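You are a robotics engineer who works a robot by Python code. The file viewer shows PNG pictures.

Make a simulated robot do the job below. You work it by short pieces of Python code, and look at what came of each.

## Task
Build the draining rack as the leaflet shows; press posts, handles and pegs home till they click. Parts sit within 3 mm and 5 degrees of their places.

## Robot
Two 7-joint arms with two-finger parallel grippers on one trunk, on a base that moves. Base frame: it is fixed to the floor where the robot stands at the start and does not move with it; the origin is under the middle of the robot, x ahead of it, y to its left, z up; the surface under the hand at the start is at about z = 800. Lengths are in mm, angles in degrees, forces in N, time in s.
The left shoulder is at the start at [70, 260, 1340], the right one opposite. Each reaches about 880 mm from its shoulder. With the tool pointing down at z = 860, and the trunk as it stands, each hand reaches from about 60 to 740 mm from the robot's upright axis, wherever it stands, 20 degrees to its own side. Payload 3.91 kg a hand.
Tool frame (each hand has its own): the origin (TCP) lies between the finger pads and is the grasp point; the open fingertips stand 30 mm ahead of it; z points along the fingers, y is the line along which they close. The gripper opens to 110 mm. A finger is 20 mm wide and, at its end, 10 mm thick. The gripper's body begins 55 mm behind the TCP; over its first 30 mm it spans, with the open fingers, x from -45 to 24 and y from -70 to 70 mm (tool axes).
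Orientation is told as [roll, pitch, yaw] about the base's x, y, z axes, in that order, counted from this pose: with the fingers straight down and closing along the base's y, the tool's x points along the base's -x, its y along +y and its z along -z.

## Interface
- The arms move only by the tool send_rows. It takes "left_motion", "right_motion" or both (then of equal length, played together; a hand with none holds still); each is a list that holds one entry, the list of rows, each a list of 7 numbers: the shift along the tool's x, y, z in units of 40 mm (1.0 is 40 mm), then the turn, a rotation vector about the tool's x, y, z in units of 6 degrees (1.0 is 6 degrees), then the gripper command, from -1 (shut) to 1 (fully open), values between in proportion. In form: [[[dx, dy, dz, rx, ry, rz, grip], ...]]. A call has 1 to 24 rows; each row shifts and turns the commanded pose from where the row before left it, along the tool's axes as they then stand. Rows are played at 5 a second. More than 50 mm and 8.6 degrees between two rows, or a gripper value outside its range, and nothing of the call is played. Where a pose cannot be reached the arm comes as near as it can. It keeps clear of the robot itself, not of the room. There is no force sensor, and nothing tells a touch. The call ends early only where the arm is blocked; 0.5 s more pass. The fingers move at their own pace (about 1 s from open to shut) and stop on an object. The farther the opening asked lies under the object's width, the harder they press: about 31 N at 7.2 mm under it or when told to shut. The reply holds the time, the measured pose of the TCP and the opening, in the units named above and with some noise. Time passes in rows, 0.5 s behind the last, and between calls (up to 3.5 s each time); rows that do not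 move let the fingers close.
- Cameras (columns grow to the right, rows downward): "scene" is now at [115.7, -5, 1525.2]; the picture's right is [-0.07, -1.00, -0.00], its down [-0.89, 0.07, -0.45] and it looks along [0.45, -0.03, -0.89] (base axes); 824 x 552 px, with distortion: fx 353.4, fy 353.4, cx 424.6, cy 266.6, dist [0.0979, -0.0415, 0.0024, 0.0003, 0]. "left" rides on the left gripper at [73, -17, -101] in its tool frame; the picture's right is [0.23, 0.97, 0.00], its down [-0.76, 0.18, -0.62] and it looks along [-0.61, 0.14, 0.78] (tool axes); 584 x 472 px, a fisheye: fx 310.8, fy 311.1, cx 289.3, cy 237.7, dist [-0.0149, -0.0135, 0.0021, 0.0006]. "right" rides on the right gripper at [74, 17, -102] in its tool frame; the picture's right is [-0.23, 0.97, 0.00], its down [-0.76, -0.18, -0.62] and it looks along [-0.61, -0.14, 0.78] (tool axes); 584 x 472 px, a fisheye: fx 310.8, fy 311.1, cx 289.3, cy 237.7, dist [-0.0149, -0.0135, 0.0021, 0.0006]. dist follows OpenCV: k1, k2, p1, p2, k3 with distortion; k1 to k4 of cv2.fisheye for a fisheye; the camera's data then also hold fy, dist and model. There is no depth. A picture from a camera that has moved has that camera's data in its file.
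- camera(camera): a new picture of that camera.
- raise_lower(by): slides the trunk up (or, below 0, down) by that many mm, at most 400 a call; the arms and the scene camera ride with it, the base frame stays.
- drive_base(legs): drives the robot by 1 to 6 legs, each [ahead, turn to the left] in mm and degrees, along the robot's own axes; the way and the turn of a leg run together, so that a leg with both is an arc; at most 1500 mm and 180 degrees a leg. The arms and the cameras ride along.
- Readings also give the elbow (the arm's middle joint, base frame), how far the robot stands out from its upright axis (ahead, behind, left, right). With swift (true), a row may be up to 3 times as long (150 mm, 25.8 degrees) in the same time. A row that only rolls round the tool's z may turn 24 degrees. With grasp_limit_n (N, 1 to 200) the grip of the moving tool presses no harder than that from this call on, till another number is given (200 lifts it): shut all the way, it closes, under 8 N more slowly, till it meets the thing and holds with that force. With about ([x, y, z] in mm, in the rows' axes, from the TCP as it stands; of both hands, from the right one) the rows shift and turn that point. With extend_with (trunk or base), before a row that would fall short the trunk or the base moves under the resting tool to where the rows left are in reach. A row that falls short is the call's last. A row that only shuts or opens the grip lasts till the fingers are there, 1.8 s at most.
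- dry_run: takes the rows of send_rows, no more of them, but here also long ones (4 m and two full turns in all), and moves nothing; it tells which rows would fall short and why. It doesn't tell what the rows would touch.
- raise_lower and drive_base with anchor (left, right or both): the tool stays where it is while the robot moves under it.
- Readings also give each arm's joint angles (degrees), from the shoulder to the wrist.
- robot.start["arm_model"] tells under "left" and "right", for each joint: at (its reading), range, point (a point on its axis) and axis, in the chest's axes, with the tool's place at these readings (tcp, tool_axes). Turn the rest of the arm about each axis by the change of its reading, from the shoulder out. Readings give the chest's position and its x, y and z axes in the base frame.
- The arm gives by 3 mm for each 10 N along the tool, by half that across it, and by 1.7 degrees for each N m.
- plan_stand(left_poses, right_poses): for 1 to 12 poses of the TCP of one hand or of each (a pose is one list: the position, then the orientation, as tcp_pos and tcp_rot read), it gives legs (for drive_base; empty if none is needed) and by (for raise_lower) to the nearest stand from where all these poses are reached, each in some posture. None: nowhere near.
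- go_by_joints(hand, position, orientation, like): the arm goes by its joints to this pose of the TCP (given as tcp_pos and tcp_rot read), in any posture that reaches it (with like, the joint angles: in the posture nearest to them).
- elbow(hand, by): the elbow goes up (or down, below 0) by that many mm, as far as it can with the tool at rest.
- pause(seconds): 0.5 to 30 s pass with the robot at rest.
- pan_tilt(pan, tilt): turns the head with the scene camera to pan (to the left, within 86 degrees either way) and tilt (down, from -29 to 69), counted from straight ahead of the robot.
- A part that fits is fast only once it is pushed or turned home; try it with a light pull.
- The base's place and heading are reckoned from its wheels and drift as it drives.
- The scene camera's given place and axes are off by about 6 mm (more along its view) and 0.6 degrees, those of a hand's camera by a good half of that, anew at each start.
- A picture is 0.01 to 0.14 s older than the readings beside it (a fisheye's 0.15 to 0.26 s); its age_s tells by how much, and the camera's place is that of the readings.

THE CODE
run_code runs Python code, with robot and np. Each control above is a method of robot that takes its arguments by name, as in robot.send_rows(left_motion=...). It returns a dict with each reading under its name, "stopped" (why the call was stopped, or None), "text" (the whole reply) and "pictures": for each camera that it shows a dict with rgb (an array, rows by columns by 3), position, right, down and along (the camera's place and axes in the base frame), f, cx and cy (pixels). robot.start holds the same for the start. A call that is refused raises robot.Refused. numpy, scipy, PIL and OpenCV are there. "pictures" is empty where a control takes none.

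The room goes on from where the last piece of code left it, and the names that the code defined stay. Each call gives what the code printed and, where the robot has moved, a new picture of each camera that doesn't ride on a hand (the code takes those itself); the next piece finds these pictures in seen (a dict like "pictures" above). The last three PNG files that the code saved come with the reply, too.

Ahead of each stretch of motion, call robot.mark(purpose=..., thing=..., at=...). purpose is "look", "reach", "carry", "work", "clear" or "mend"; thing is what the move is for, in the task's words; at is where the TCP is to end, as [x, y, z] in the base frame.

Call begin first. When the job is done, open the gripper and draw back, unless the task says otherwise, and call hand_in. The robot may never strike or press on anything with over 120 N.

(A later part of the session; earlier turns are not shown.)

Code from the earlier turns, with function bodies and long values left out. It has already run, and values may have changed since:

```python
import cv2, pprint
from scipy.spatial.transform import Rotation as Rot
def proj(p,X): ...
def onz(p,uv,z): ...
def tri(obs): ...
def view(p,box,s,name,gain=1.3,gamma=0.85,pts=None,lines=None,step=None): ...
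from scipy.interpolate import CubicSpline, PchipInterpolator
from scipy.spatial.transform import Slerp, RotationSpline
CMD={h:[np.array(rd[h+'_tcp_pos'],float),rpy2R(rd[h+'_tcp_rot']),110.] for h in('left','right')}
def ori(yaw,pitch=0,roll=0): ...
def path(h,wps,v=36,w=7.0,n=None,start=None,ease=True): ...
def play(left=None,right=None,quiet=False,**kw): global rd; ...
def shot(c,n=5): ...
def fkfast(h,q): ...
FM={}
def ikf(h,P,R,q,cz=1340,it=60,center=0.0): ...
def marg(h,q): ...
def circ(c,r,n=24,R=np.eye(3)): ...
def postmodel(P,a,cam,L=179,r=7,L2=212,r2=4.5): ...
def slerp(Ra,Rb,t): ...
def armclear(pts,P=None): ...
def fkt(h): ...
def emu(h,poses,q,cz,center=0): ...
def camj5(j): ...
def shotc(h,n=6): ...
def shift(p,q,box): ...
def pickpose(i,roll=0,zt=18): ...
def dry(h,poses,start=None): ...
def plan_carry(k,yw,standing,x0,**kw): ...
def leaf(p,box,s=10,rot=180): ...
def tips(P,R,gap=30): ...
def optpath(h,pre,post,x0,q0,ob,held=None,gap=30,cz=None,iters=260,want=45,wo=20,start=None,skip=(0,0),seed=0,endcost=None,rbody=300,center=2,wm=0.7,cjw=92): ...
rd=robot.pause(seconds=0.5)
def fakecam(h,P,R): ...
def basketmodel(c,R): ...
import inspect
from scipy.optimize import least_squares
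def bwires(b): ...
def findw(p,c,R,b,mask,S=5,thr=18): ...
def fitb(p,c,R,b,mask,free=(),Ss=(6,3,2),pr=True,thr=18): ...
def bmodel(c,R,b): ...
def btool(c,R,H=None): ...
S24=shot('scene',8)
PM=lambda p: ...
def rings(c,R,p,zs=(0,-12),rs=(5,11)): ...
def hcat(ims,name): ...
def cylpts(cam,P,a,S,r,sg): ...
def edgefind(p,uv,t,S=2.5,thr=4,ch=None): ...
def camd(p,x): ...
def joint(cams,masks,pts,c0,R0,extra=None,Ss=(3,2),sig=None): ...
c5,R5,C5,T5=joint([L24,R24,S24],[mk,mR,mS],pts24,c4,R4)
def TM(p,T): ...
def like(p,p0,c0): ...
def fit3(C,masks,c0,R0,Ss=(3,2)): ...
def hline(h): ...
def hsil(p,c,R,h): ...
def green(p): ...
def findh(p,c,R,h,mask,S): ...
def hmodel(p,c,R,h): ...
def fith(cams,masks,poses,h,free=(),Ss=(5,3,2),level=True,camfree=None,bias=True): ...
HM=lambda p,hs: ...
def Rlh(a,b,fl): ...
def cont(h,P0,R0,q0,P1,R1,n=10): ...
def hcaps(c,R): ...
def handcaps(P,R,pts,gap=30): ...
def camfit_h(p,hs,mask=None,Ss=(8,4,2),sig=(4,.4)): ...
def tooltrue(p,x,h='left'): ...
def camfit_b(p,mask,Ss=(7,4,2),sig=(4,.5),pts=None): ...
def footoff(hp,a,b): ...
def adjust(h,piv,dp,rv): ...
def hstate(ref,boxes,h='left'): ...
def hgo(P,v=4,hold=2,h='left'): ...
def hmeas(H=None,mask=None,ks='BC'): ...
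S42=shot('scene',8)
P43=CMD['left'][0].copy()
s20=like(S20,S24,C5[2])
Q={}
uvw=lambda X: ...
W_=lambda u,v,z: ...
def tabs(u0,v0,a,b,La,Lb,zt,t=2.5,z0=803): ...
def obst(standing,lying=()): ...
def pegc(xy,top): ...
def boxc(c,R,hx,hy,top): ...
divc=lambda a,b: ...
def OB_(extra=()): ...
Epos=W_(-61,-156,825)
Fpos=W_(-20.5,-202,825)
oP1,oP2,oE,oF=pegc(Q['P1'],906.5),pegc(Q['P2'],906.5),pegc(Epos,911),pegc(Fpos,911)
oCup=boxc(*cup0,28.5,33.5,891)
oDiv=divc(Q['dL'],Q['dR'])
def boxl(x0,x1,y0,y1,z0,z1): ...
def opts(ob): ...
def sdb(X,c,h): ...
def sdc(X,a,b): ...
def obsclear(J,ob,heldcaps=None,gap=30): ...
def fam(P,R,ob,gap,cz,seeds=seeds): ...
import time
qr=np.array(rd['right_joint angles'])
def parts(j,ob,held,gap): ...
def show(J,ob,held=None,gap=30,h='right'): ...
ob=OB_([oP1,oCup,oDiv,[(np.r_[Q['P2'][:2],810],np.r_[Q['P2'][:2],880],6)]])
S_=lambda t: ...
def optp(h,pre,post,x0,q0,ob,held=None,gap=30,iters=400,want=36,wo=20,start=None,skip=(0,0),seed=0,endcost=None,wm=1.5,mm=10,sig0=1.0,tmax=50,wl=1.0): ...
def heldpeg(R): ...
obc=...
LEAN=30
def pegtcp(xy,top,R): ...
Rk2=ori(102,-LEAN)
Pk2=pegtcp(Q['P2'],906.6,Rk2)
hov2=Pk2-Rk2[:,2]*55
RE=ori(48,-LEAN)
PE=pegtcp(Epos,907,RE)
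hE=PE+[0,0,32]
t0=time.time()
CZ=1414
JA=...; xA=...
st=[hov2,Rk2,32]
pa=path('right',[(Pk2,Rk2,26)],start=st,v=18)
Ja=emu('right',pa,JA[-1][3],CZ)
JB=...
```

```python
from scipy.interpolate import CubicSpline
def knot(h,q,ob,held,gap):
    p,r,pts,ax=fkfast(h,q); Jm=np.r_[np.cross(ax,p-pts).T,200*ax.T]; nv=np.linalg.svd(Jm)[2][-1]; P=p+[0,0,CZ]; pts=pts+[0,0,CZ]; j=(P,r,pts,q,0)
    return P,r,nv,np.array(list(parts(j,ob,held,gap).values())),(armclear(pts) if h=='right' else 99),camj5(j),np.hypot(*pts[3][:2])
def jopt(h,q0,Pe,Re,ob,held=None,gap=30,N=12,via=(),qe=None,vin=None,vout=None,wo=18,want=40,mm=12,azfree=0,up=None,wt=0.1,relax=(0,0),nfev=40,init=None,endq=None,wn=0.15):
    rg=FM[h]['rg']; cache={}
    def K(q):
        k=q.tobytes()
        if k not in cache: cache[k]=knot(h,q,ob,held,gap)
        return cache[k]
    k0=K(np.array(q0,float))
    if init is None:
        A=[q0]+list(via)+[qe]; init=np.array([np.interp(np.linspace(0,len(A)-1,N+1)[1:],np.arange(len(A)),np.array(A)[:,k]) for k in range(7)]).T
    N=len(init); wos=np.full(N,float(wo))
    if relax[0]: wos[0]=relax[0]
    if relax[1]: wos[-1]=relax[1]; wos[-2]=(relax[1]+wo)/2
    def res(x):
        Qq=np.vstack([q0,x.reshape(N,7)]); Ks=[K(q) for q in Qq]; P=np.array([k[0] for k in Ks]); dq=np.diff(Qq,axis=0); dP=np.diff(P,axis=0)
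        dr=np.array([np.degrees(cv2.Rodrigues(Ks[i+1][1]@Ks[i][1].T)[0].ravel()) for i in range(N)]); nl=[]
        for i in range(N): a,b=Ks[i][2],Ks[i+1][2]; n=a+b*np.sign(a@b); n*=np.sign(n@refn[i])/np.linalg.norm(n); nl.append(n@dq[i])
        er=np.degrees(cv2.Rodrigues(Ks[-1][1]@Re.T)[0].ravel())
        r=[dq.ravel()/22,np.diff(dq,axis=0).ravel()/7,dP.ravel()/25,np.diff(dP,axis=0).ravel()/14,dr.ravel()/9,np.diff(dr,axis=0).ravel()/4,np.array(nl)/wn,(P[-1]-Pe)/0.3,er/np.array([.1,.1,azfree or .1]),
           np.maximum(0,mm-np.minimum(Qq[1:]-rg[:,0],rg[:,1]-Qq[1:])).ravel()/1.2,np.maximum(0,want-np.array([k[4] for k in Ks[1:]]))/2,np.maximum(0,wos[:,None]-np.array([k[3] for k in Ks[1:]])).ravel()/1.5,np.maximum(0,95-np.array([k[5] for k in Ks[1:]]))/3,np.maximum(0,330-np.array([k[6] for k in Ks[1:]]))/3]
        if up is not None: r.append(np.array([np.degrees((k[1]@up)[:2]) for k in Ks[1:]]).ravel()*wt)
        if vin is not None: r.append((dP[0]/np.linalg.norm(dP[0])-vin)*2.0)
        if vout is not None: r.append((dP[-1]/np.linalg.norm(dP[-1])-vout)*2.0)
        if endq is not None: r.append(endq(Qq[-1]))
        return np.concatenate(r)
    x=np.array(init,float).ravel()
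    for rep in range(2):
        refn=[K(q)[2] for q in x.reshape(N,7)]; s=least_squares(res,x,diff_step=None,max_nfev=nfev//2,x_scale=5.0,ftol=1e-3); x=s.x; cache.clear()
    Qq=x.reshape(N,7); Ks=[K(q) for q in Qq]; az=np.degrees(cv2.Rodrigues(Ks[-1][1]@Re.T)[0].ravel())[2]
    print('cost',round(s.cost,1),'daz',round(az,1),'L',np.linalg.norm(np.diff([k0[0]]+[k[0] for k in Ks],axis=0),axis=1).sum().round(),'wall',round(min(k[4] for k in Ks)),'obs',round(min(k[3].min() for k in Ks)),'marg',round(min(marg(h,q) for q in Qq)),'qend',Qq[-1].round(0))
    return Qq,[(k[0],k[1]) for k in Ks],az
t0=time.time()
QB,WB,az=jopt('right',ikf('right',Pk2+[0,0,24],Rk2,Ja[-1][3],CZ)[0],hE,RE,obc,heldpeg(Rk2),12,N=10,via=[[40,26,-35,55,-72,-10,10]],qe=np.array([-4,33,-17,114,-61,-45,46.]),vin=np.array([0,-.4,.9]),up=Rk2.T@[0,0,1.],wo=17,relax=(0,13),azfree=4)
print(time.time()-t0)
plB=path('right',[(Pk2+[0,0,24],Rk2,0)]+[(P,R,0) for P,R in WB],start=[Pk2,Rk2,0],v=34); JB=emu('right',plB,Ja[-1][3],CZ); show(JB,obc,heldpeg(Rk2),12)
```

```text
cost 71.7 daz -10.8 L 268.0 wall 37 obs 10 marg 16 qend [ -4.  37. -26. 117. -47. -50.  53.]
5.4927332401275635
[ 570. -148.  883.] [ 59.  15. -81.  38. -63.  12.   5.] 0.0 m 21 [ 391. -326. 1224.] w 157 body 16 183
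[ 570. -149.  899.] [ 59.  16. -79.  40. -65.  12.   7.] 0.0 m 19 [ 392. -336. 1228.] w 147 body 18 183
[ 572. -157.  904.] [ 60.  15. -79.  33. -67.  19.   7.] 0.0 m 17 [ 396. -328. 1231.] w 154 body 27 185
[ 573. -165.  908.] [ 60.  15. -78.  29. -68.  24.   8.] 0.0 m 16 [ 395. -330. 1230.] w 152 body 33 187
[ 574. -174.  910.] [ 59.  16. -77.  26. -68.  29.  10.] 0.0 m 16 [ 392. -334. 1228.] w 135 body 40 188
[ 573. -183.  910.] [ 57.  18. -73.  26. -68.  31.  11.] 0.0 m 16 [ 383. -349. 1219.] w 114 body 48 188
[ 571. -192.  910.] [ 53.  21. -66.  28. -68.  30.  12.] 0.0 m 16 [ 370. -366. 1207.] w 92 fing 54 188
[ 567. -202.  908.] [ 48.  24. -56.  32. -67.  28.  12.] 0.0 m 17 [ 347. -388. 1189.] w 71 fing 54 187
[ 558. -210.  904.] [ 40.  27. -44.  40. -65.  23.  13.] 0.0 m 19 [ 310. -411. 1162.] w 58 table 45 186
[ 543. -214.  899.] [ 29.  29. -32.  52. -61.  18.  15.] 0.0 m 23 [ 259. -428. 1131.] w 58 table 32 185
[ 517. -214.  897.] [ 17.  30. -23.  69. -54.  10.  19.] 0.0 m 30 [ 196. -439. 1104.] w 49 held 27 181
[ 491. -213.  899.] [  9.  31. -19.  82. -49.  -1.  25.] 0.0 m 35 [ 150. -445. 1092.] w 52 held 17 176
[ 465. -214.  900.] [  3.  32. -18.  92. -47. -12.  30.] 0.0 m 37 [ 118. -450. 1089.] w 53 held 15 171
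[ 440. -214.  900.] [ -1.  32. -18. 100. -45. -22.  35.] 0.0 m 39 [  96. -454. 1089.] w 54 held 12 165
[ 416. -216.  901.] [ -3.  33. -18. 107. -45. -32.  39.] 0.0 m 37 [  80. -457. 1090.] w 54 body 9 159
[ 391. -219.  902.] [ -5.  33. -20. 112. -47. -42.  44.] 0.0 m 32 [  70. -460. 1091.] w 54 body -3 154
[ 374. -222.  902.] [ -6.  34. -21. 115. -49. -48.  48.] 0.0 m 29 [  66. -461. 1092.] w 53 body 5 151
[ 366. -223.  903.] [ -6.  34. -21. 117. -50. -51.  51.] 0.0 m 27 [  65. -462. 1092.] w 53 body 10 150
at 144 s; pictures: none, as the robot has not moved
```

```python
def rows_from(h,W,gaps,start,q0,pre=(),post=(),v=34,w=7.2,dqm=11,slow=2):
    "spline through knots, timed by TCP, turn and joint speed, eased at both ends"
    A=[(start[0],start[1])]+[(a[0],a[1]) for a in pre]+list(W)+[(a[0],a[1]) for a in post]; n=len(A); Pp=np.array([a[0] for a in A]); Rs=Rot.from_matrix([a[1] for a in A])
    sg=np.maximum(np.linalg.norm(np.diff(Pp,axis=0),axis=1)/v,np.degrees((Rs[:-1].inv()*Rs[1:]).magnitude())/w)+1e-3; s=np.r_[0,np.cumsum(sg)]
    fp=PchipInterpolator(s,Pp); fr=Slerp(s,Rs); u=np.linspace(0,s[-1],4*n); fine=[[fp(x),fr(x).as_matrix(),0] for x in u]
    Qq=np.array([q0]+[j[3] for j in emu(h,fine[1:],q0,CZ)]); pp=fp(u); rr=fr(u)
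    dl=np.maximum.reduce([np.linalg.norm(np.diff(pp,axis=0),axis=1)/v,np.degrees((rr[:-1].inv()*rr[1:]).magnitude())/w,np.abs(np.diff(Qq,axis=0)).max(1)/dqm]); L=np.r_[0,np.cumsum(dl)]
    N=int(np.ceil(L[-1]+slow)); k=np.arange(N); wt=np.minimum(1,np.minimum((k+1)/2.5,(N-k)/3.0)); uu=np.clip(np.interp(np.cumsum(wt)/wt.sum()*L[-1],L,u),0,s[-1])
    g=np.interp(np.arange(N),np.linspace(0,N-1,len(gaps)),gaps)
    return [[fp(x),fr(x).as_matrix(),float(gg)] for x,gg in zip(uu,g)]
t0=time.time()
init=np.array([j[3] for j in JA])[1::1]
QA,WA,az=jopt('right',qr,hov2,Rk2,ob,None,32,init=init,vout=np.array([-0.35,0.3,-0.88]),wo=22,want=42,mm=16,relax=(0,16),nfev=60)
plA=rows_from('right',WA,[32,32],CMD['right'],qr); JA=emu('right',plA,qr,CZ); show(JA,ob,None,32)
Ja=emu('right',pa,JA[-1][3],CZ); ql_=ikf('right',Pk2+[0,0,24],Rk2,Ja[-1][3],CZ)[0]
QB,WB,az=jopt('right',ql_,hE,RE,obc,heldpeg(Rk2),12,init=np.array([j[3] for j in JB])[2:],vin=np.array([0,-.4,.9]),up=Rk2.T@[0,0,1.],wo=18,mm=12,relax=(0,13),azfree=1.5,nfev=60,wt=0.15)
plB=rows_from('right',WB,[0,0],[Pk2,Rk2,0],Ja[-1][3],pre=[(Pk2+[0,0,24],Rk2)]); JB=emu('right',plB,Ja[-1][3],CZ); show(JB,obc,heldpeg(Rk2),12)
print([round(np.degrees(np.arccos((p[1]@Rk2.T)[2,2]))) for p in plB],time.time()-t0)
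```

```text
cost 16.1 daz 0.0 L 373.0 wall 42 obs 19 marg 18 qend [ 61.  20. -79.  46. -66.  11.   7.]
[ 284. -218.  933.] [-37.  30. -29. 112.  17.   8.  11.] 0.0 m 29 [-109. -439. 1131.] w 110 fing 35 181
[ 305. -233.  935.] [-34.  33. -28. 112.  15.   6.  14.] 0.0 m 32 [ -92. -453. 1130.] w 93 fing 21 180
[ 335. -246.  935.] [-30.  35. -27. 110.  13.   5.  17.] 0.0 m 34 [ -68. -464. 1125.] w 77 fing 21 179
[ 368. -249.  936.] [-25.  36. -26. 108.   9.   4.  20.] 0.0 m 36 [ -40. -470. 1118.] w 66 fing 33 179
[ 400. -246.  935.] [-20.  36. -27. 105.   6.   3.  22.] 0.0 m 39 [  -9. -472. 1109.] w 58 body 30 178
[ 432. -239.  934.] [-14.  36. -28. 102.   2.   4.  24.] 0.0 m 42 [  22. -471. 1102.] w 53 body 27 178
[ 464. -230.  933.] [ -7.  36. -30.  97.  -3.   4.  26.] 0.0 m 47 [  56. -467. 1096.] w 49 table 33 179
[ 495. -219.  931.] [ -1.  35. -32.  93.  -8.   5.  28.] 0.0 m 51 [  92. -463. 1094.] w 46 fing 21 179
[ 525. -207.  929.] [  6.  34. -34.  87. -13.   7.  29.] 0.0 m 57 [ 131. -457. 1095.] w 44 fing 24 179
[ 554. -192.  927.] [ 14.  33. -37.  80. -20.   9.  30.] 0.0 m 56 [ 176. -449. 1102.] w 43 body 28 180
[ 577. -181.  927.] [ 23.  32. -41.  74. -27.  11.  30.] 0.0 m 55 [ 219. -442. 1116.] w 41 fing 21 181
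[ 585. -176.  931.] [ 29.  32. -45.  70. -34.  12.  29.] 0.0 m 50 [ 248. -442. 1133.] w 42 fing 24 181
[ 588. -175.  935.] [ 34.  32. -49.  68. -39.  12.  27.] 0.0 m 45 [ 271. -443. 1149.] w 47 fing 27 181
[ 588. -174.  938.] [ 38.  32. -52.  67. -44.  12.  25.] 0.0 m 40 [ 291. -442. 1165.] w 55 fing 27 182
[ 587. -175.  940.] [ 43.  32. -56.  64. -49.  11.  23.] 0.0 m 35 [ 310. -439. 1181.] w 63 fing 27 182
[ 585. -175.  939.] [ 47.  31. -61.  62. -53.  11.  20.] 0.0 m 31 [ 329. -431. 1195.] w 67 fing 27 182
[ 584. -176.  936.] [ 51.  29. -65.  58. -57.  11.  17.] 0.0 m 27 [ 347. -419. 1209.] w 75 fing 26 182
[ 582. -176.  932.] [ 55.  26. -70.  54. -61.  11.  14.] 0.0 m 23 [ 365. -403. 1222.] w 87 fing 25 182
[ 579. -177.  926.] [ 58.  23. -74.  49. -64.  11.  10.] 0.0 m 20 [ 380. -383. 1233.] w 103 fing 23 182
[ 576. -176.  921.] [ 60.  21. -78.  47. -66.  11.   8.] 0.0 m 18 [ 388. -370. 1238.] w 115 fing 20 182
[ 575. -175.  918.] [ 61.  20. -79.  46. -66.  11.   7.] 0.0 m 18 [ 392. -362. 1241.] w 122 fing 19 182
cost 29.6 daz 0.1 L 352.0 wall 40 obs 14 marg 11 qend [ -3.  34. -20. 115. -59. -45.  47.]
[ 570. -148.  880.] [ 59.  14. -82.  37. -62.  13.   4.] 0.0 m 22 [ 392. -323. 1223.] w 160 body 16 183
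[ 574. -152.  899.] [ 60.  16. -81.  39. -65.  12.   6.] 0.0 m 19 [ 395. -332. 1232.] w 151 body 23 183
[ 585. -165.  902.] [ 62.  12. -85.  28. -66.  19.   3.] 0.0 m 18 [ 405. -309. 1242.] w 171 body 40 186
[ 599. -182.  901.] [ 64.   9. -91.  19. -64.  28.   4.] 0.0 m 17 [ 409. -292. 1246.] w 173 table 51 188
[ 609. -198.  894.] [ 63.  10. -90.  16. -61.  29.   7.] 0.0 m 14 [ 405. -297. 1240.] w 155 table 44 188
[ 612. -210.  889.] [ 61.  11. -80.  14. -63.  23.   4.] 0.0 m 12 [ 402. -303. 1235.] w 134 table 39 187
[ 611. -222.  884.] [ 59.  11. -68.   7. -65.  17.  -3.] 0.0 m 5 [ 400. -305. 1232.] w 110 table 35 185
[ 607. -229.  882.] [ 59.  11. -62.   2. -66.  14.  -8.] 0.0 m 0 [ 402. -302. 1235.] w 99 table 33 184
[ 605. -231.  882.] [ 58.  12. -45.   2. -68.  -0. -16.] 0.2 m 0 [ 399. -318. 1234.] w 83 table 33 176
[ 600. -234.  882.] [ 57.  13. -41.   2. -68.  -2. -17.] 3.5 m 0 [ 397. -324. 1232.] w 76 table 33 174
[ 595. -236.  883.] [ 56.  14. -30.   2. -70. -13. -21.] 11.1 m 0 [ 393. -338. 1231.] w 63 table 34 171
[ 574. -238.  891.] [ 57.  16. -30.   2. -75. -12. -18.] 36.1 m 0 [ 392. -351. 1235.] w 43 table 42 182
[ 544. -237.  902.] [ 57.  18. -30.   2. -80. -12. -15.] 68.3 m 0 [ 389. -364. 1238.] w 23 held 21 204
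[ 513. -235.  908.] [ 56.  20. -30.   2. -82. -10. -13.] 94.9 m 0 [ 385. -373. 1235.] w 10 held 16 224
[ 481. -233.  911.] [ 53.  20. -30.   2. -83.  -7. -13.] 114.4 m 0 [ 376. -375. 1221.] w 11 held 27 231
[ 452. -233.  911.] [ 49.  23. -14.   2. -84. -19. -15.] 135.2 m 0 [ 354. -400. 1205.] w -11 held 20 240
[ 426. -234.  908.] [ 46.  23. -14.   2. -84. -16. -16.] 145.5 m 0 [ 343. -401. 1192.] w -8 held 20 242
[ 395. -234.  904.] [ 42.  23. -14.   2. -84. -14. -18.] 157.5 m 0 [ 329. -403. 1176.] w -6 body 13 245
[ 374. -230.  903.] [ 40.  23. -14.   2. -84. -12. -19.] 166.2 m 0 [ 320. -400. 1165.] w 0 body 18 249
[ 366. -223.  903.] [ 39.  22. -14.   2. -84. -12. -19.] 171.0 m 0 [ 317. -397. 1161.] w 7 servo 14 252
code144:18: RuntimeWarning: invalid value encountered in arccos
  print([round(np.degrees(np.arccos((p[1]@Rk2.T)[2,2]))) for p in plB],time.time()-t0)
Traceback (most recent call last):
  File "code144", line 18, in <module>
    print([round(np.degrees(np.arccos((p[1]@Rk2.T)[2,2]))) for p in plB],time.time()-t0)
           ~~~~~^^^^^^^^^^^^^^^^^^^^^^^^^^^^^^^^^^^^^^^^^^
ValueError: cannot convert float NaN to integer
at 144 s; pictures: none, as the robot has not moved
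```

```python
src=inspect.getsource(jopt).replace("if up is not None:","r.append(np.maximum(0,q4m-Qq[1:,3])/0.7); r.append(np.sqrt(np.linalg.norm(dP,axis=1)+1)*wl)\n        if up is not None:").replace("wn=0.15)","wn=0.15,q4m=30,wl=0.3)")
exec(src); JOPT_SRC=src
t0=time.time()
A=[ql_,[52,24,-62,38,-68,22,12],[29,29,-32,58,-61,12,15],[6,31,-19,88,-52,-8,28],[-3,34,-20,115,-59,-45,47]]
QB,WB,az=jopt('right',ql_,hE,RE,obc,heldpeg(Rk2),12,N=16,via=A[1:-1],qe=np.array(A[-1],float),vin=np.array([0,-.4,.9]),up=Rk2.T@[0,0,1.],wo=18,mm=11,relax=(0,13),azfree=1.5,nfev=80,wt=0.1,q4m=33)
plB=rows_from('right',WB,[0,0],[Pk2,Rk2,0],Ja[-1][3],pre=[(Pk2+[0,0,24],Rk2)]); JB=emu('right',plB,Ja[-1][3],CZ); show(JB,obc,heldpeg(Rk2),12)
print([round(np.degrees(np.arccos(min(1,(p[1]@Rk2.T)[2,2])))) for p in plB],time.time()-t0)
dry('right',plA)
```

```text
cost 75.9 daz -1.9 L 271.0 wall 38 obs 14 marg 12 qend [ -3.  36. -22. 115. -56. -45.  49.]
[ 570. -148.  880.] [ 59.  14. -82.  37. -62.  13.   4.] 0.0 m 22 [ 392. -323. 1223.] w 160 body 16 183
[ 568. -152.  901.] [ 60.  16. -81.  40. -66.  13.   4.] 0.0 m 18 [ 395. -334. 1233.] w 149 body 21 183
[ 556. -176.  913.] [ 62.  16. -85.  35. -70.  23.  -4.] 0.0 m 14 [ 399. -337. 1242.] w 144 fing 31 187
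[ 543. -195.  916.] [ 61.  19. -85.  34. -71.  31.  -8.] 0.0 m 13 [ 392. -355. 1237.] w 129 fing 25 189
[ 536. -206.  915.] [ 58.  22. -82.  34. -71.  36.  -8.] 0.0 m 13 [ 381. -372. 1227.] w 107 fing 27 190
[ 531. -213.  912.] [ 55.  24. -78.  34. -70.  38.  -8.] 0.0 m 14 [ 368. -387. 1216.] w 87 held 29 190
[ 529. -218.  908.] [ 52.  26. -73.  34. -69.  40.  -6.] 0.0 m 15 [ 354. -397. 1203.] w 72 held 27 190
[ 527. -221.  903.] [ 48.  27. -67.  34. -68.  40.  -4.] 0.0 m 16 [ 339. -406. 1190.] w 59 held 25 190
[ 525. -224.  899.] [ 43.  28. -58.  36. -67.  38.  -2.] 0.0 m 17 [ 320. -415. 1174.] w 50 held 23 190
[ 522. -226.  895.] [ 37.  29. -47.  41. -65.  33.   1.] 0.0 m 19 [ 292. -426. 1155.] w 43 table 19 189
[ 517. -227.  893.] [ 29.  31. -35.  50. -63.  25.   7.] 0.0 m 21 [ 255. -437. 1134.] w 44 table 18 187
[ 508. -228.  893.] [ 21.  31. -27.  60. -60.  18.  13.] 0.0 m 24 [ 215. -444. 1116.] w 40 held 17 185
[ 496. -230.  895.] [ 14.  32. -21.  71. -56.  10.  20.] 0.0 m 28 [ 178. -450. 1103.] w 42 held 17 181
[ 480. -233.  897.] [  8.  32. -17.  82. -52.   1.  26.] 0.0 m 32 [ 143. -455. 1097.] w 44 held 18 177
[ 460. -236.  900.] [  2.  33. -15.  91. -49.  -9.  31.] 0.0 m 35 [ 112. -460. 1094.] w 45 held 21 172
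[ 438. -240.  903.] [ -2.  34. -15. 100. -47. -19.  35.] 0.0 m 37 [  87. -465. 1095.] w 45 held 15 167
[ 412. -242.  903.] [ -6.  35. -15. 107. -46. -30.  38.] 0.0 m 37 [  68. -469. 1097.] w 45 held 24 160
[ 385. -239.  902.] [ -7.  35. -17. 112. -48. -39.  42.] 0.0 m 32 [  62. -471. 1099.] w 44 body 18 155
[ 372. -228.  902.] [ -5.  35. -20. 114. -53. -44.  46.] 0.0 m 30 [  73. -470. 1098.] w 43 body 17 153
[ 366. -223.  903.] [ -3.  35. -21. 115. -56. -45.  48.] 0.0 m 28 [  81. -470. 1098.] w 42 servo 14 153
[0, 1, 6, 13, 18, 23, 28, 31, 35, 37, 38, 37, 34, 30, 25, 19, 12, 6, 2, 0] 7.811559438705444
every row is in reach
at 144 s; pictures: scene
```

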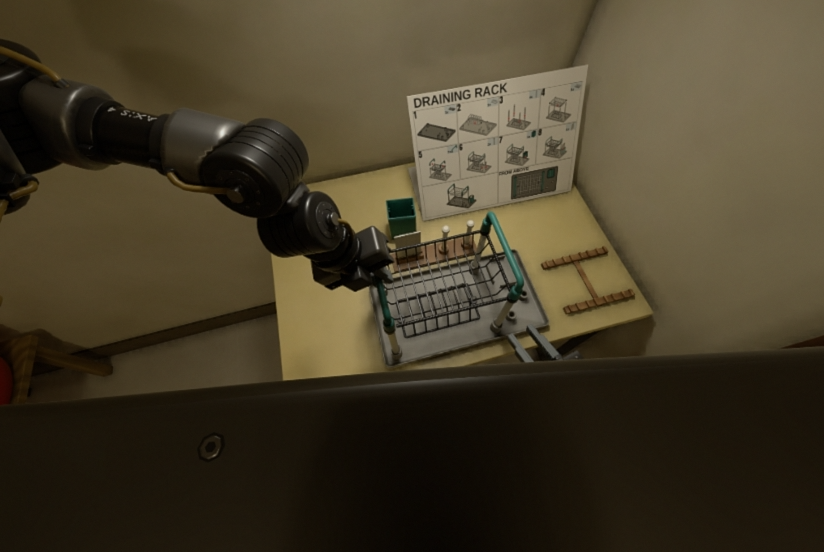

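```python
Rs_=CMD['left'][1]; Ps=np.r_[P43[:2],1052.0]
play(left=[[Ps,Rs_,0]],quiet=True)
robot.mark(purpose='clear',thing='handle',at=(Ps-Rs_[:,2]*42).round(1).tolist())
play(left=[[Ps,Rs_,30]],quiet=True)
plL=path('left',[(Ps-Rs_[:,2]*42,Rs_,32),(np.array([385,215,1110.]),Rs_,34)],v=28)
JL=emu('left',plL,np.array(rd['left_joint angles']),CZ); print(len(plL),JL[-1][3].round(0),min(marg('left',j[3]) for j in JL),JL[-1][2][3].round(0))
robot.mark(purpose='reach',thing='peg',at=Pk2.round(1).tolist())
play(left=plL,right=plA+[plA[-1]]*2)
print('pred',JA[-1][3].round(0),'fk-cmd',fkt('right')-CMD['right'][0])
R46=shotc('right',8); S46=shot('scene',8)
def pegm(p,top,a=np.array([0,0,1.]),L=100,r=5.5,rk=8.5,hk=14):
    o=postmodel(np.array(top)-a*L,a,p,L=L-hk,r=r,L2=L,r2=rk); return o
view(R46,(0,0,584,472),2,'a.png',lines=pegm(R46,Q['P2'])+pegm(R46,Q['P1'])+PM(R46))
```

```text
9 [  90.   52. -105.  135.  -57.  -11.   -1.] 8.157137459296365 [ 328.  539. 1406.]
left [ 383.64  219.4  1107.54] [  21.99   -0.2  -168.29] gap 33.6 err [-1.36  4.4  -2.46] [ 0.11 -0.27  0.22] q [88.8, 52.1, -104.0, 134.9, -57.4, -11.5, -0.7] elb [325.1, 541.3, 1400.4]
right [ 575.8  -174.08  918.06] [  0.33 -30.08 101.75] gap 31.4 err [0.56 0.65 0.17] [ 0.02  0.29 -0.09] q [60.3, 19.9, -77.8, 44.8, -67.2, 9.8, 6.4] elb [391.4, -361.5, 1241.0]
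 t 150.2 chest [1.4, -0.5, 1416.5] stopped None
pred [ 61.  20. -79.  46. -66.  11.   7.] fk-cmd [-0.7   0.03  1.34]
at 150 s; pictures: scene, a.png
```

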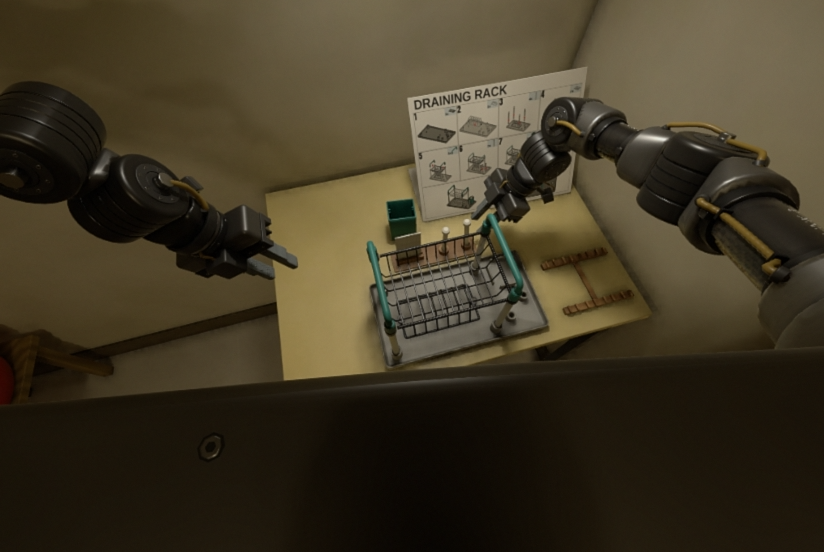

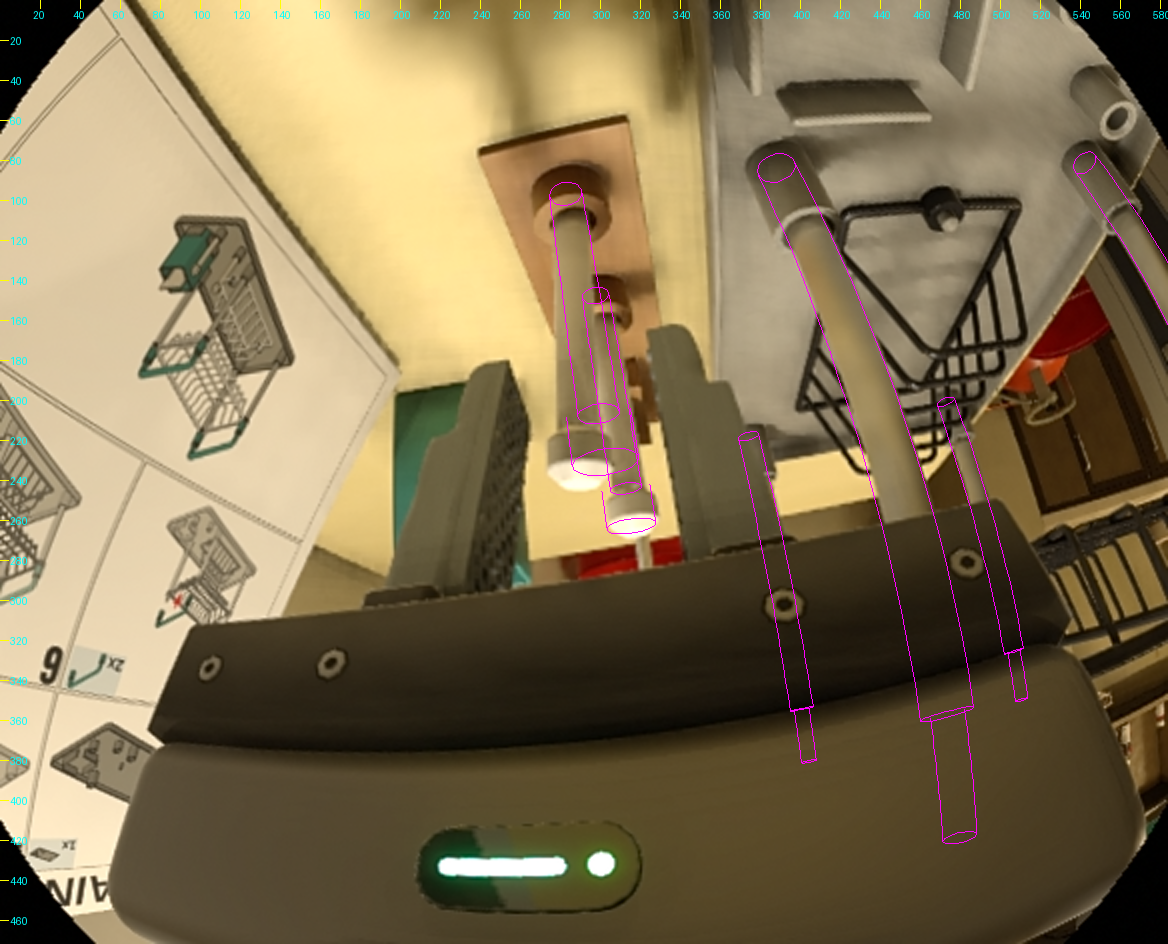

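```python
print(obsclear(JA,oP2,None,32).round(0))
hcat([view(p,(425,205,495,265),11,None,gain=1.5) for p in(S42,S46)],'b.png')
view(R46,(255,70,345,280),6,'a.png',gain=1.2)
print(shift(S42,S46,(436,220,455,258)))
```

```text
[90. 92. 92. 92. 92. 34. 33. 32. 33. 13. -1.  3.  5.  5.  6.  8.  9.  7.  6.  8.  9.]
[-0.13  0.39]
at 150 s; pictures: b.png, a.png
```

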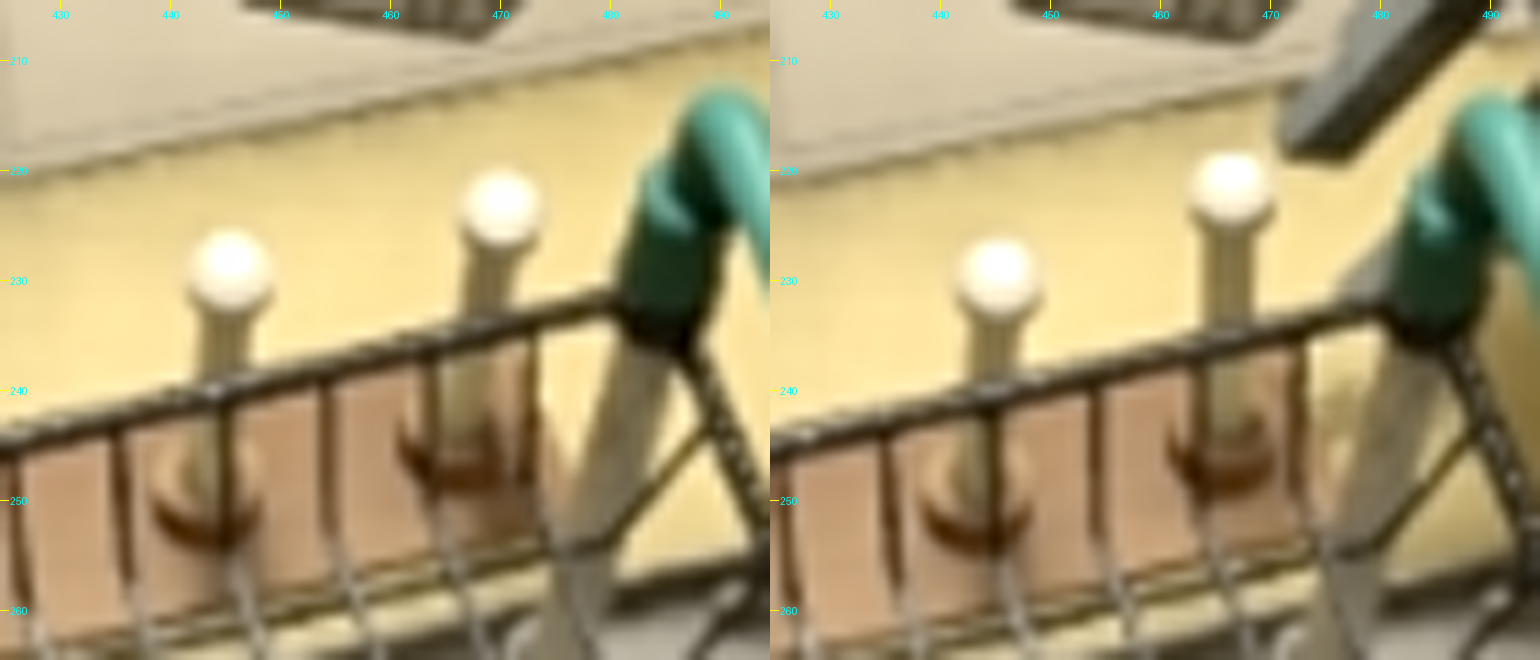

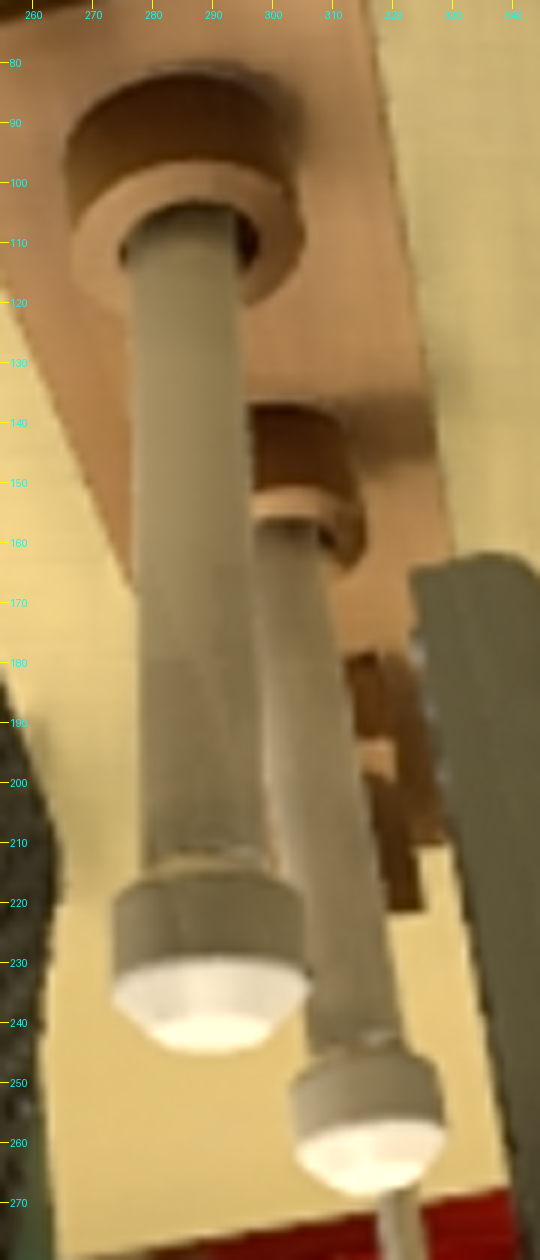

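```python
s46=camd(like(S46,S24,C5[2]),np.zeros(6))
# register the scene picture on the basket's wires
mS3=np.zeros((552,824),np.uint8); mS3[235:340,385:505]=1
s46=camd(s46,camfit_b(s46,mS3,Ss=(3,2),sig=(1.5,.15)))
print('P1 check',proj(s46,Q['P1']),'C socket',proj(R46,T5['kC']),'collars',proj(R46,np.array([Q['c1'],Q['c2']])),'P1 top',proj(R46,Q['P1']))
def camfit_p(p,obs,sig=(2.5,.35)):
    s=least_squares(lambda x:np.concatenate([(proj(camd(p,x),X)[0]-np.array(uv))/w for X,uv,w in obs]+[x[:3]/sig[0],x[3:]/sig[1]]),np.zeros(6)); print('camfit',s.x.round(2),'res',s.fun[:-6].round(1)); return s.x
view(R46,(360,30,584,135),7,'a.png',gain=1.2,pts=proj(R46,np.array([T5['kC'],T5['kB'],Epos])),lines=[proj(R46,l) for l in tabs(50.5,-179,35,30,38,46,822)])
```

```text
289 med 0.21 [ 5.   -0.54  0.28 -0.13  0.43  0.25]
P1 check [[445.4 228.6]] C socket [[401.83 113.15]] collars [[298.81 157.98]
 [282.41 106.32]] P1 top [[315.49 262.89]]
at 150 s; pictures: a.png
```

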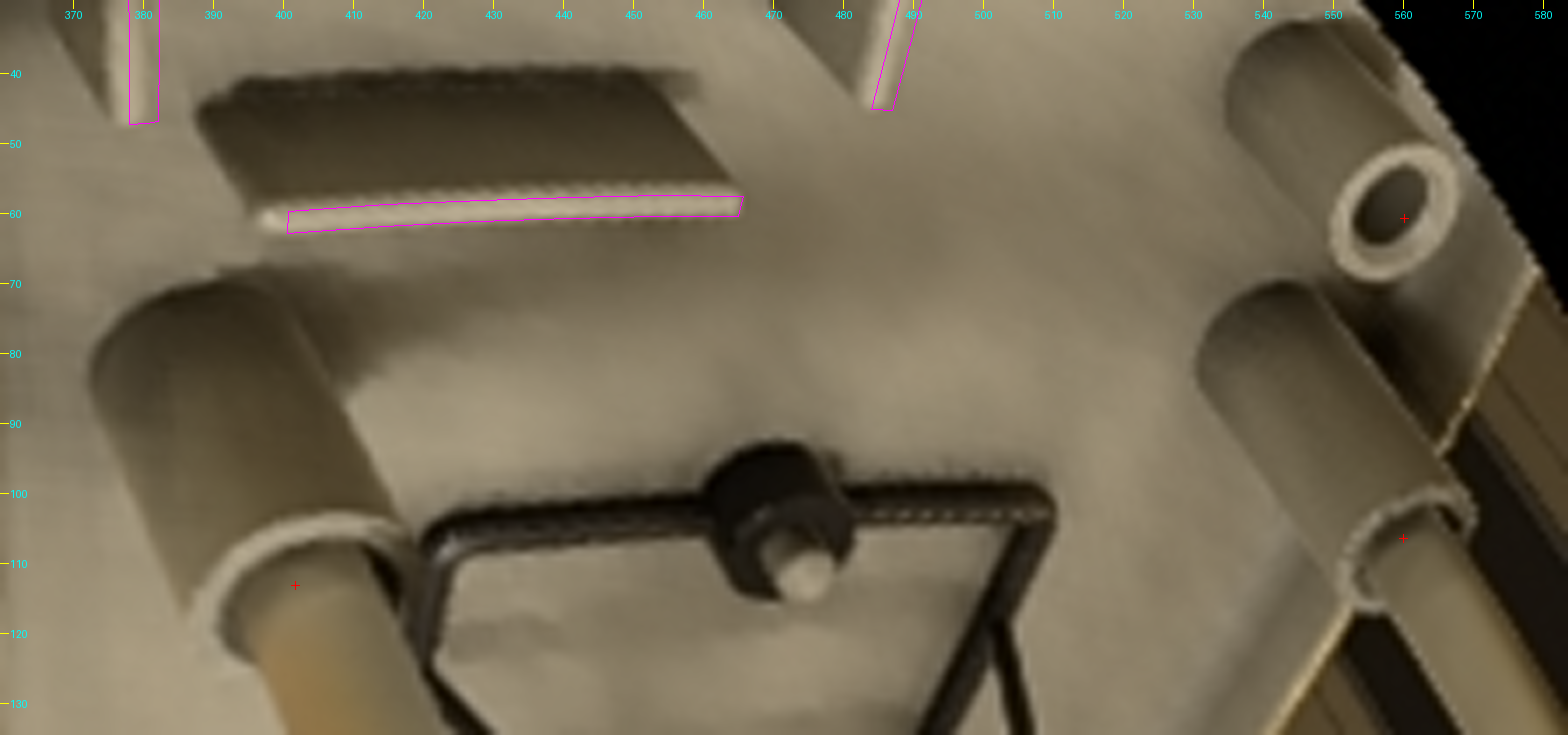

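```python
x=camfit_p(R46,[(T5['kC'],(404.0,114.3),.6),(T5['kB'],(560.4,108.0),.6),(Q['c2']+[0,0,1],(286,110.3),1.5),(Q['c1'],(301,160),1.5),(Q['P1'],(316.7,266.3),1.2)]); r46=camd(R46,x); Pt,Rt=tooltrue(R46,x); offR=Pt-CMD['right'][0]; print('true-cmd',offR)
top,e=tri([(r46,np.array([289.8,241.5])),(s46,np.array([466.3,220.9]))]); print('top',top,e,'top on z',onz(r46,np.array([[289.8,241.5]]),906.3),onz(s46,np.array([[466.3,220.7]]),906.3))
col=onz(r46,np.array([[286,110.3]]),817); print('collar',col,tri([(r46,np.array([286,110.3])),(s20,np.array([465.4,242.5]))]))
print('E',tri([(r46,np.array([558.5,59.8])),(s20,np.array([511.3,314.7]))]))
ax=top-col; ax/=np.linalg.norm(ax); print(ax,np.degrees(np.arccos(ax[2])))
def pegm(p,top,a=np.array([0,0,1.]),L=100,r=5.0,rk=7.8):
    top=np.array(top); e1=np.cross(a,[0,1,0.3]); e1/=np.linalg.norm(e1); M=np.array([e1,np.cross(a,e1),a]).T
    return postmodel(top-a*L,a,p,L=L-12,r=r,L2=L-4,r2=rk)[:5]+[proj(p,circ(top-a*z,rr,R=M)) for z,rr in((0,5),(4,rk),(12,rk))]
view(r46,(255,70,345,280),6,'a.png',gain=1.2,lines=pegm(r46,top,ax)+pegm(r46,Q['P1'])+[proj(r46,circ(col,rr)) for rr in(6.5,11.5)]+[proj(r46,circ(col-[0,0,12],11.5))])
```

```text
camfit [ 1.64  0.08 -0.7  -0.23  0.11  0.07] res [-0.3  1.1  0.6 -0.2 -1.  -0.8 -0.4 -0.2  0.8 -1.3]
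true-cmd [ 1.41 -0.14 -1.14]
top [ 575.68 -134.64  906.61] [array([ 1.3, -1.1]), array([-0.1, -0.4])] top on z [ 576.35 -132.46  906.3 ] [ 575.36 -134.9   906.3 ]
collar [ 568.61 -141.13  817.  ] (array([ 568.57, -141.85,  817.63]), [array([ 0.2, -0.1]), array([-0., -0.])])
E (array([ 368.65, -220.15,  821.95]), [array([ 1. , -0.7]), array([-0.5, -0.1])])
[0.08 0.07 0.99] 6.114087074653949
at 150 s; pictures: a.png
```

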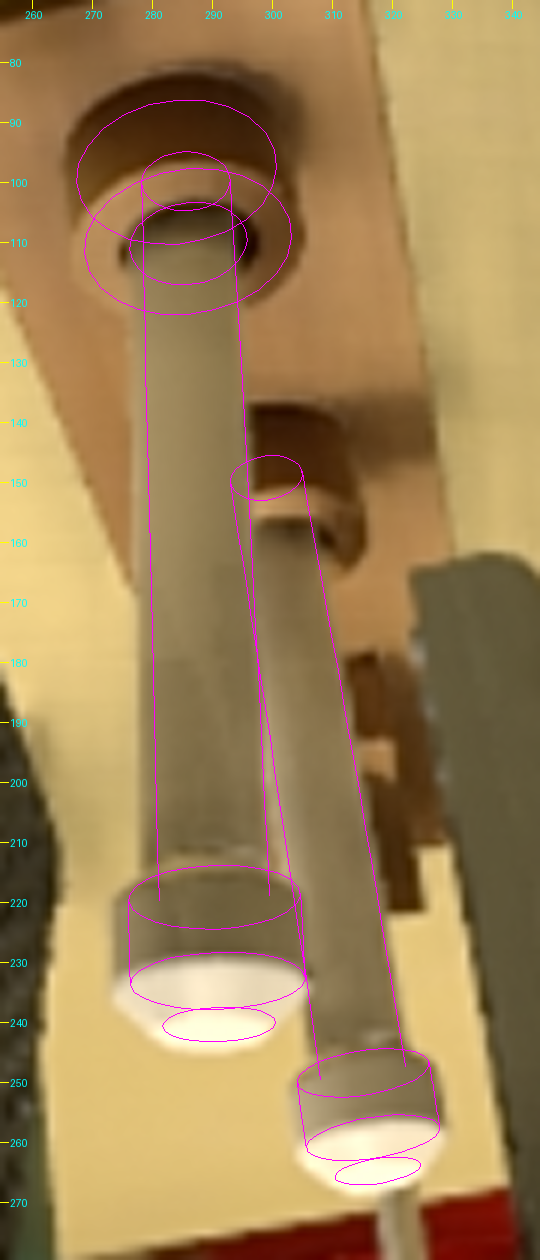

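```python
CZ=1416; qr=np.array(rd['right_joint angles'])
top=np.array([575.9,-134.3,906.8]); col=np.array([568.9,-141.3,817.5]); ax=(top-col)/np.linalg.norm(top-col)
Rti=Rot.from_rotvec(np.cross([0,0,1],ax)/np.linalg.norm(np.cross([0,0,1],ax))*np.arccos(ax[2])).as_matrix()
Rg=Rti@Rk2; Pgt=top-45*ax-Rg[:,2]*10; Pg=Pgt-offR
pa=path('right',[(Pg-Rg[:,2]*26,slerp(Rk2,Rg,.7),30),(Pg,Rg,26)],v=16); Ja=emu('right',pa,qr,CZ)
obp=OB_([oP1,oCup,oDiv]); show(Ja,obp,None,28)
opg=[(col,top-ax*20,5.5),(top-ax*9,top-ax*7,8.5)]; print([round(parts((j[0]+offR,j[1],j[2]),opg,None,p[2])['fing'],1) for j,p in zip(Ja,pa)])
dry('right',pa)
```

```text
[ 576. -170.  915.] [ 61.  18. -79.  42. -67.  11.   6.] 0.0 m 17 [ 394. -350. 1241.] w 133 body 35 182
[ 577. -162.  907.] [ 61.  15. -81.  37. -67.  12.   5.] 0.0 m 17 [ 400. -328. 1241.] w 153 body 31 183
[ 577. -154.  896.] [ 62.  10. -85.  27. -67.  16.   3.] 0.0 m 17 [ 406. -293. 1242.] w 186 body 27 185
[ 576. -147.  885.] [ 63.   4. -95.  18. -65.  25.   3.] 0.0 m 16 [ 406. -256. 1240.] w 222 body 23 187
[ 574. -143.  876.] [  63.    2. -102.   17.  -62.   31.    7.] 0.0 m 15 [ 404. -245. 1236.] w 234 body 21 188
[ 573. -142.  872.] [  63.    2. -105.   17.  -60.   33.    9.] 0.0 m 15 [ 403. -242. 1234.] w 237 body 20 188
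[np.float64(8.2), np.float64(7.8), np.float64(8.2), np.float64(6.6), np.float64(6.5), np.float64(6.8)]
every row is in reach
at 150 s; pictures: scene
```

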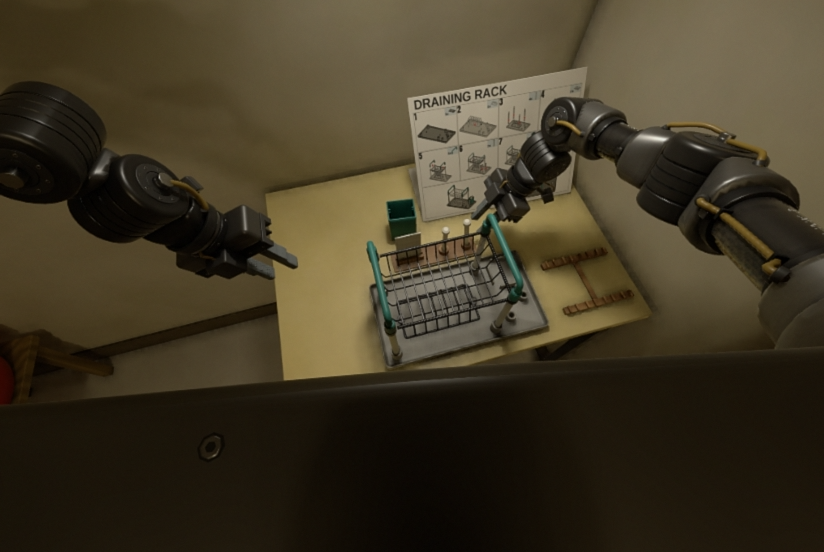

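```python
for az in(97,92):
    Rg=Rti@ori(az,-LEAN); Pgt=top-45*ax-Rg[:,2]*10; Pg=Pgt-offR
    pa=path('right',[(Pg-Rg[:,2]*26,slerp(Rk2,Rg,.7),30),(Pg,Rg,26)],v=16); Ja=emu('right',pa,qr,CZ)
    show(Ja,obp,None,28); print([round(parts((j[0]+offR,j[1],j[2]),opg,None,p[2])['fing'],1) for j,p in zip(Ja,pa)])
```

```text
[ 575. -170.  915.] [ 60.  19. -78.  43. -67.  10.   6.] 0.0 m 17 [ 393. -353. 1239.] w 130 body 34 182
[ 576. -162.  907.] [ 60.  17. -79.  40. -67.  10.   7.] 0.0 m 17 [ 395. -339. 1237.] w 144 body 29 182
[ 576. -154.  896.] [ 60.  13. -81.  35. -66.  10.   8.] 0.0 m 18 [ 399. -318. 1235.] w 164 body 23 182
[ 575. -147.  885.] [ 60.  10. -83.  30. -66.  12.   8.] 0.0 m 18 [ 400. -297. 1233.] w 184 body 20 183
[ 573. -143.  876.] [ 60.   8. -85.  26. -65.  14.   7.] 0.0 m 19 [ 400. -282. 1230.] w 198 body 19 183
[ 572. -142.  872.] [ 60.   7. -86.  23. -64.  15.   7.] 0.0 m 20 [ 400. -274. 1229.] w 206 body 18 184
[np.float64(8.0), np.float64(7.4), np.float64(7.8), np.float64(7.0), np.float64(6.7), np.float64(6.8)]
[ 575. -170.  915.] [ 60.  19. -78.  44. -67.   9.   7.] 0.0 m 17 [ 391. -356. 1238.] w 128 body 34 181
[ 575. -162.  907.] [ 59.  18. -78.  43. -66.   8.  10.] 0.0 m 18 [ 392. -347. 1234.] w 137 body 27 181
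[ 574. -154.  897.] [ 59.  16. -78.  41. -65.   6.  13.] 0.0 m 19 [ 392. -335. 1229.] w 148 body 19 180
[ 573. -147.  885.] [ 58.  14. -78.  38. -64.   6.  14.] 0.0 m 20 [ 392. -322. 1224.] w 161 body 17 180
[ 572. -143.  876.] [ 58.  13. -79.  36. -64.   6.  14.] 0.0 m 20 [ 391. -312. 1221.] w 170 body 17 180
[ 572. -142.  872.] [ 58.  12. -79.  34. -63.   6.  14.] 0.0 m 21 [ 391. -307. 1220.] w 175 body 16 180
[np.float64(8.1), np.float64(7.5), np.float64(7.5), np.float64(7.0), np.float64(6.7), np.float64(6.8)]
at 150 s; pictures: none, as the robot has not moved
```

```python
play(right=pa+[pa[-1]])
R47=shotc('right',8); r47=camd(R47,np.r_[offR,0,0,0])
def pegm(p,top,a=np.array([0,0,1.]),L=104.5,r=5.5,rk=8.3):
    top=np.array(top); e1=np.cross(a,[0,1,0.3]); e1/=np.linalg.norm(e1); M=np.array([e1,np.cross(a,e1),a]).T
    return postmodel(top-a*L,a,p,L=L-12,r=r,L2=L-4,r2=rk)[:5]+[proj(p,circ(top-a*z,rr,R=M)) for z,rr in((0,5),(4,rk),(12,rk))]
view(r47,(200,60,400,310),5,'a.png',gain=1.3,lines=pegm(r47,top,ax)+[proj(r47,circ(col,rr)) for rr in(7.5,12.8)])
```

```text
right [ 570.7  -141.86  869.96] [  5.21 -25.6   89.47] gap 26.4 err [-1.15  0.11 -2.24] [ 0.02  0.08 -0.1 ] q [57.4, 12.1, -78.5, 35.1, -63.2, 5.5, 14.2] elb [392.8, -307.5, 1219.9]
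 t 152.1 chest [1.3, -0.6, 1416.5] stopped None
at 152 s; pictures: scene, a.png
```

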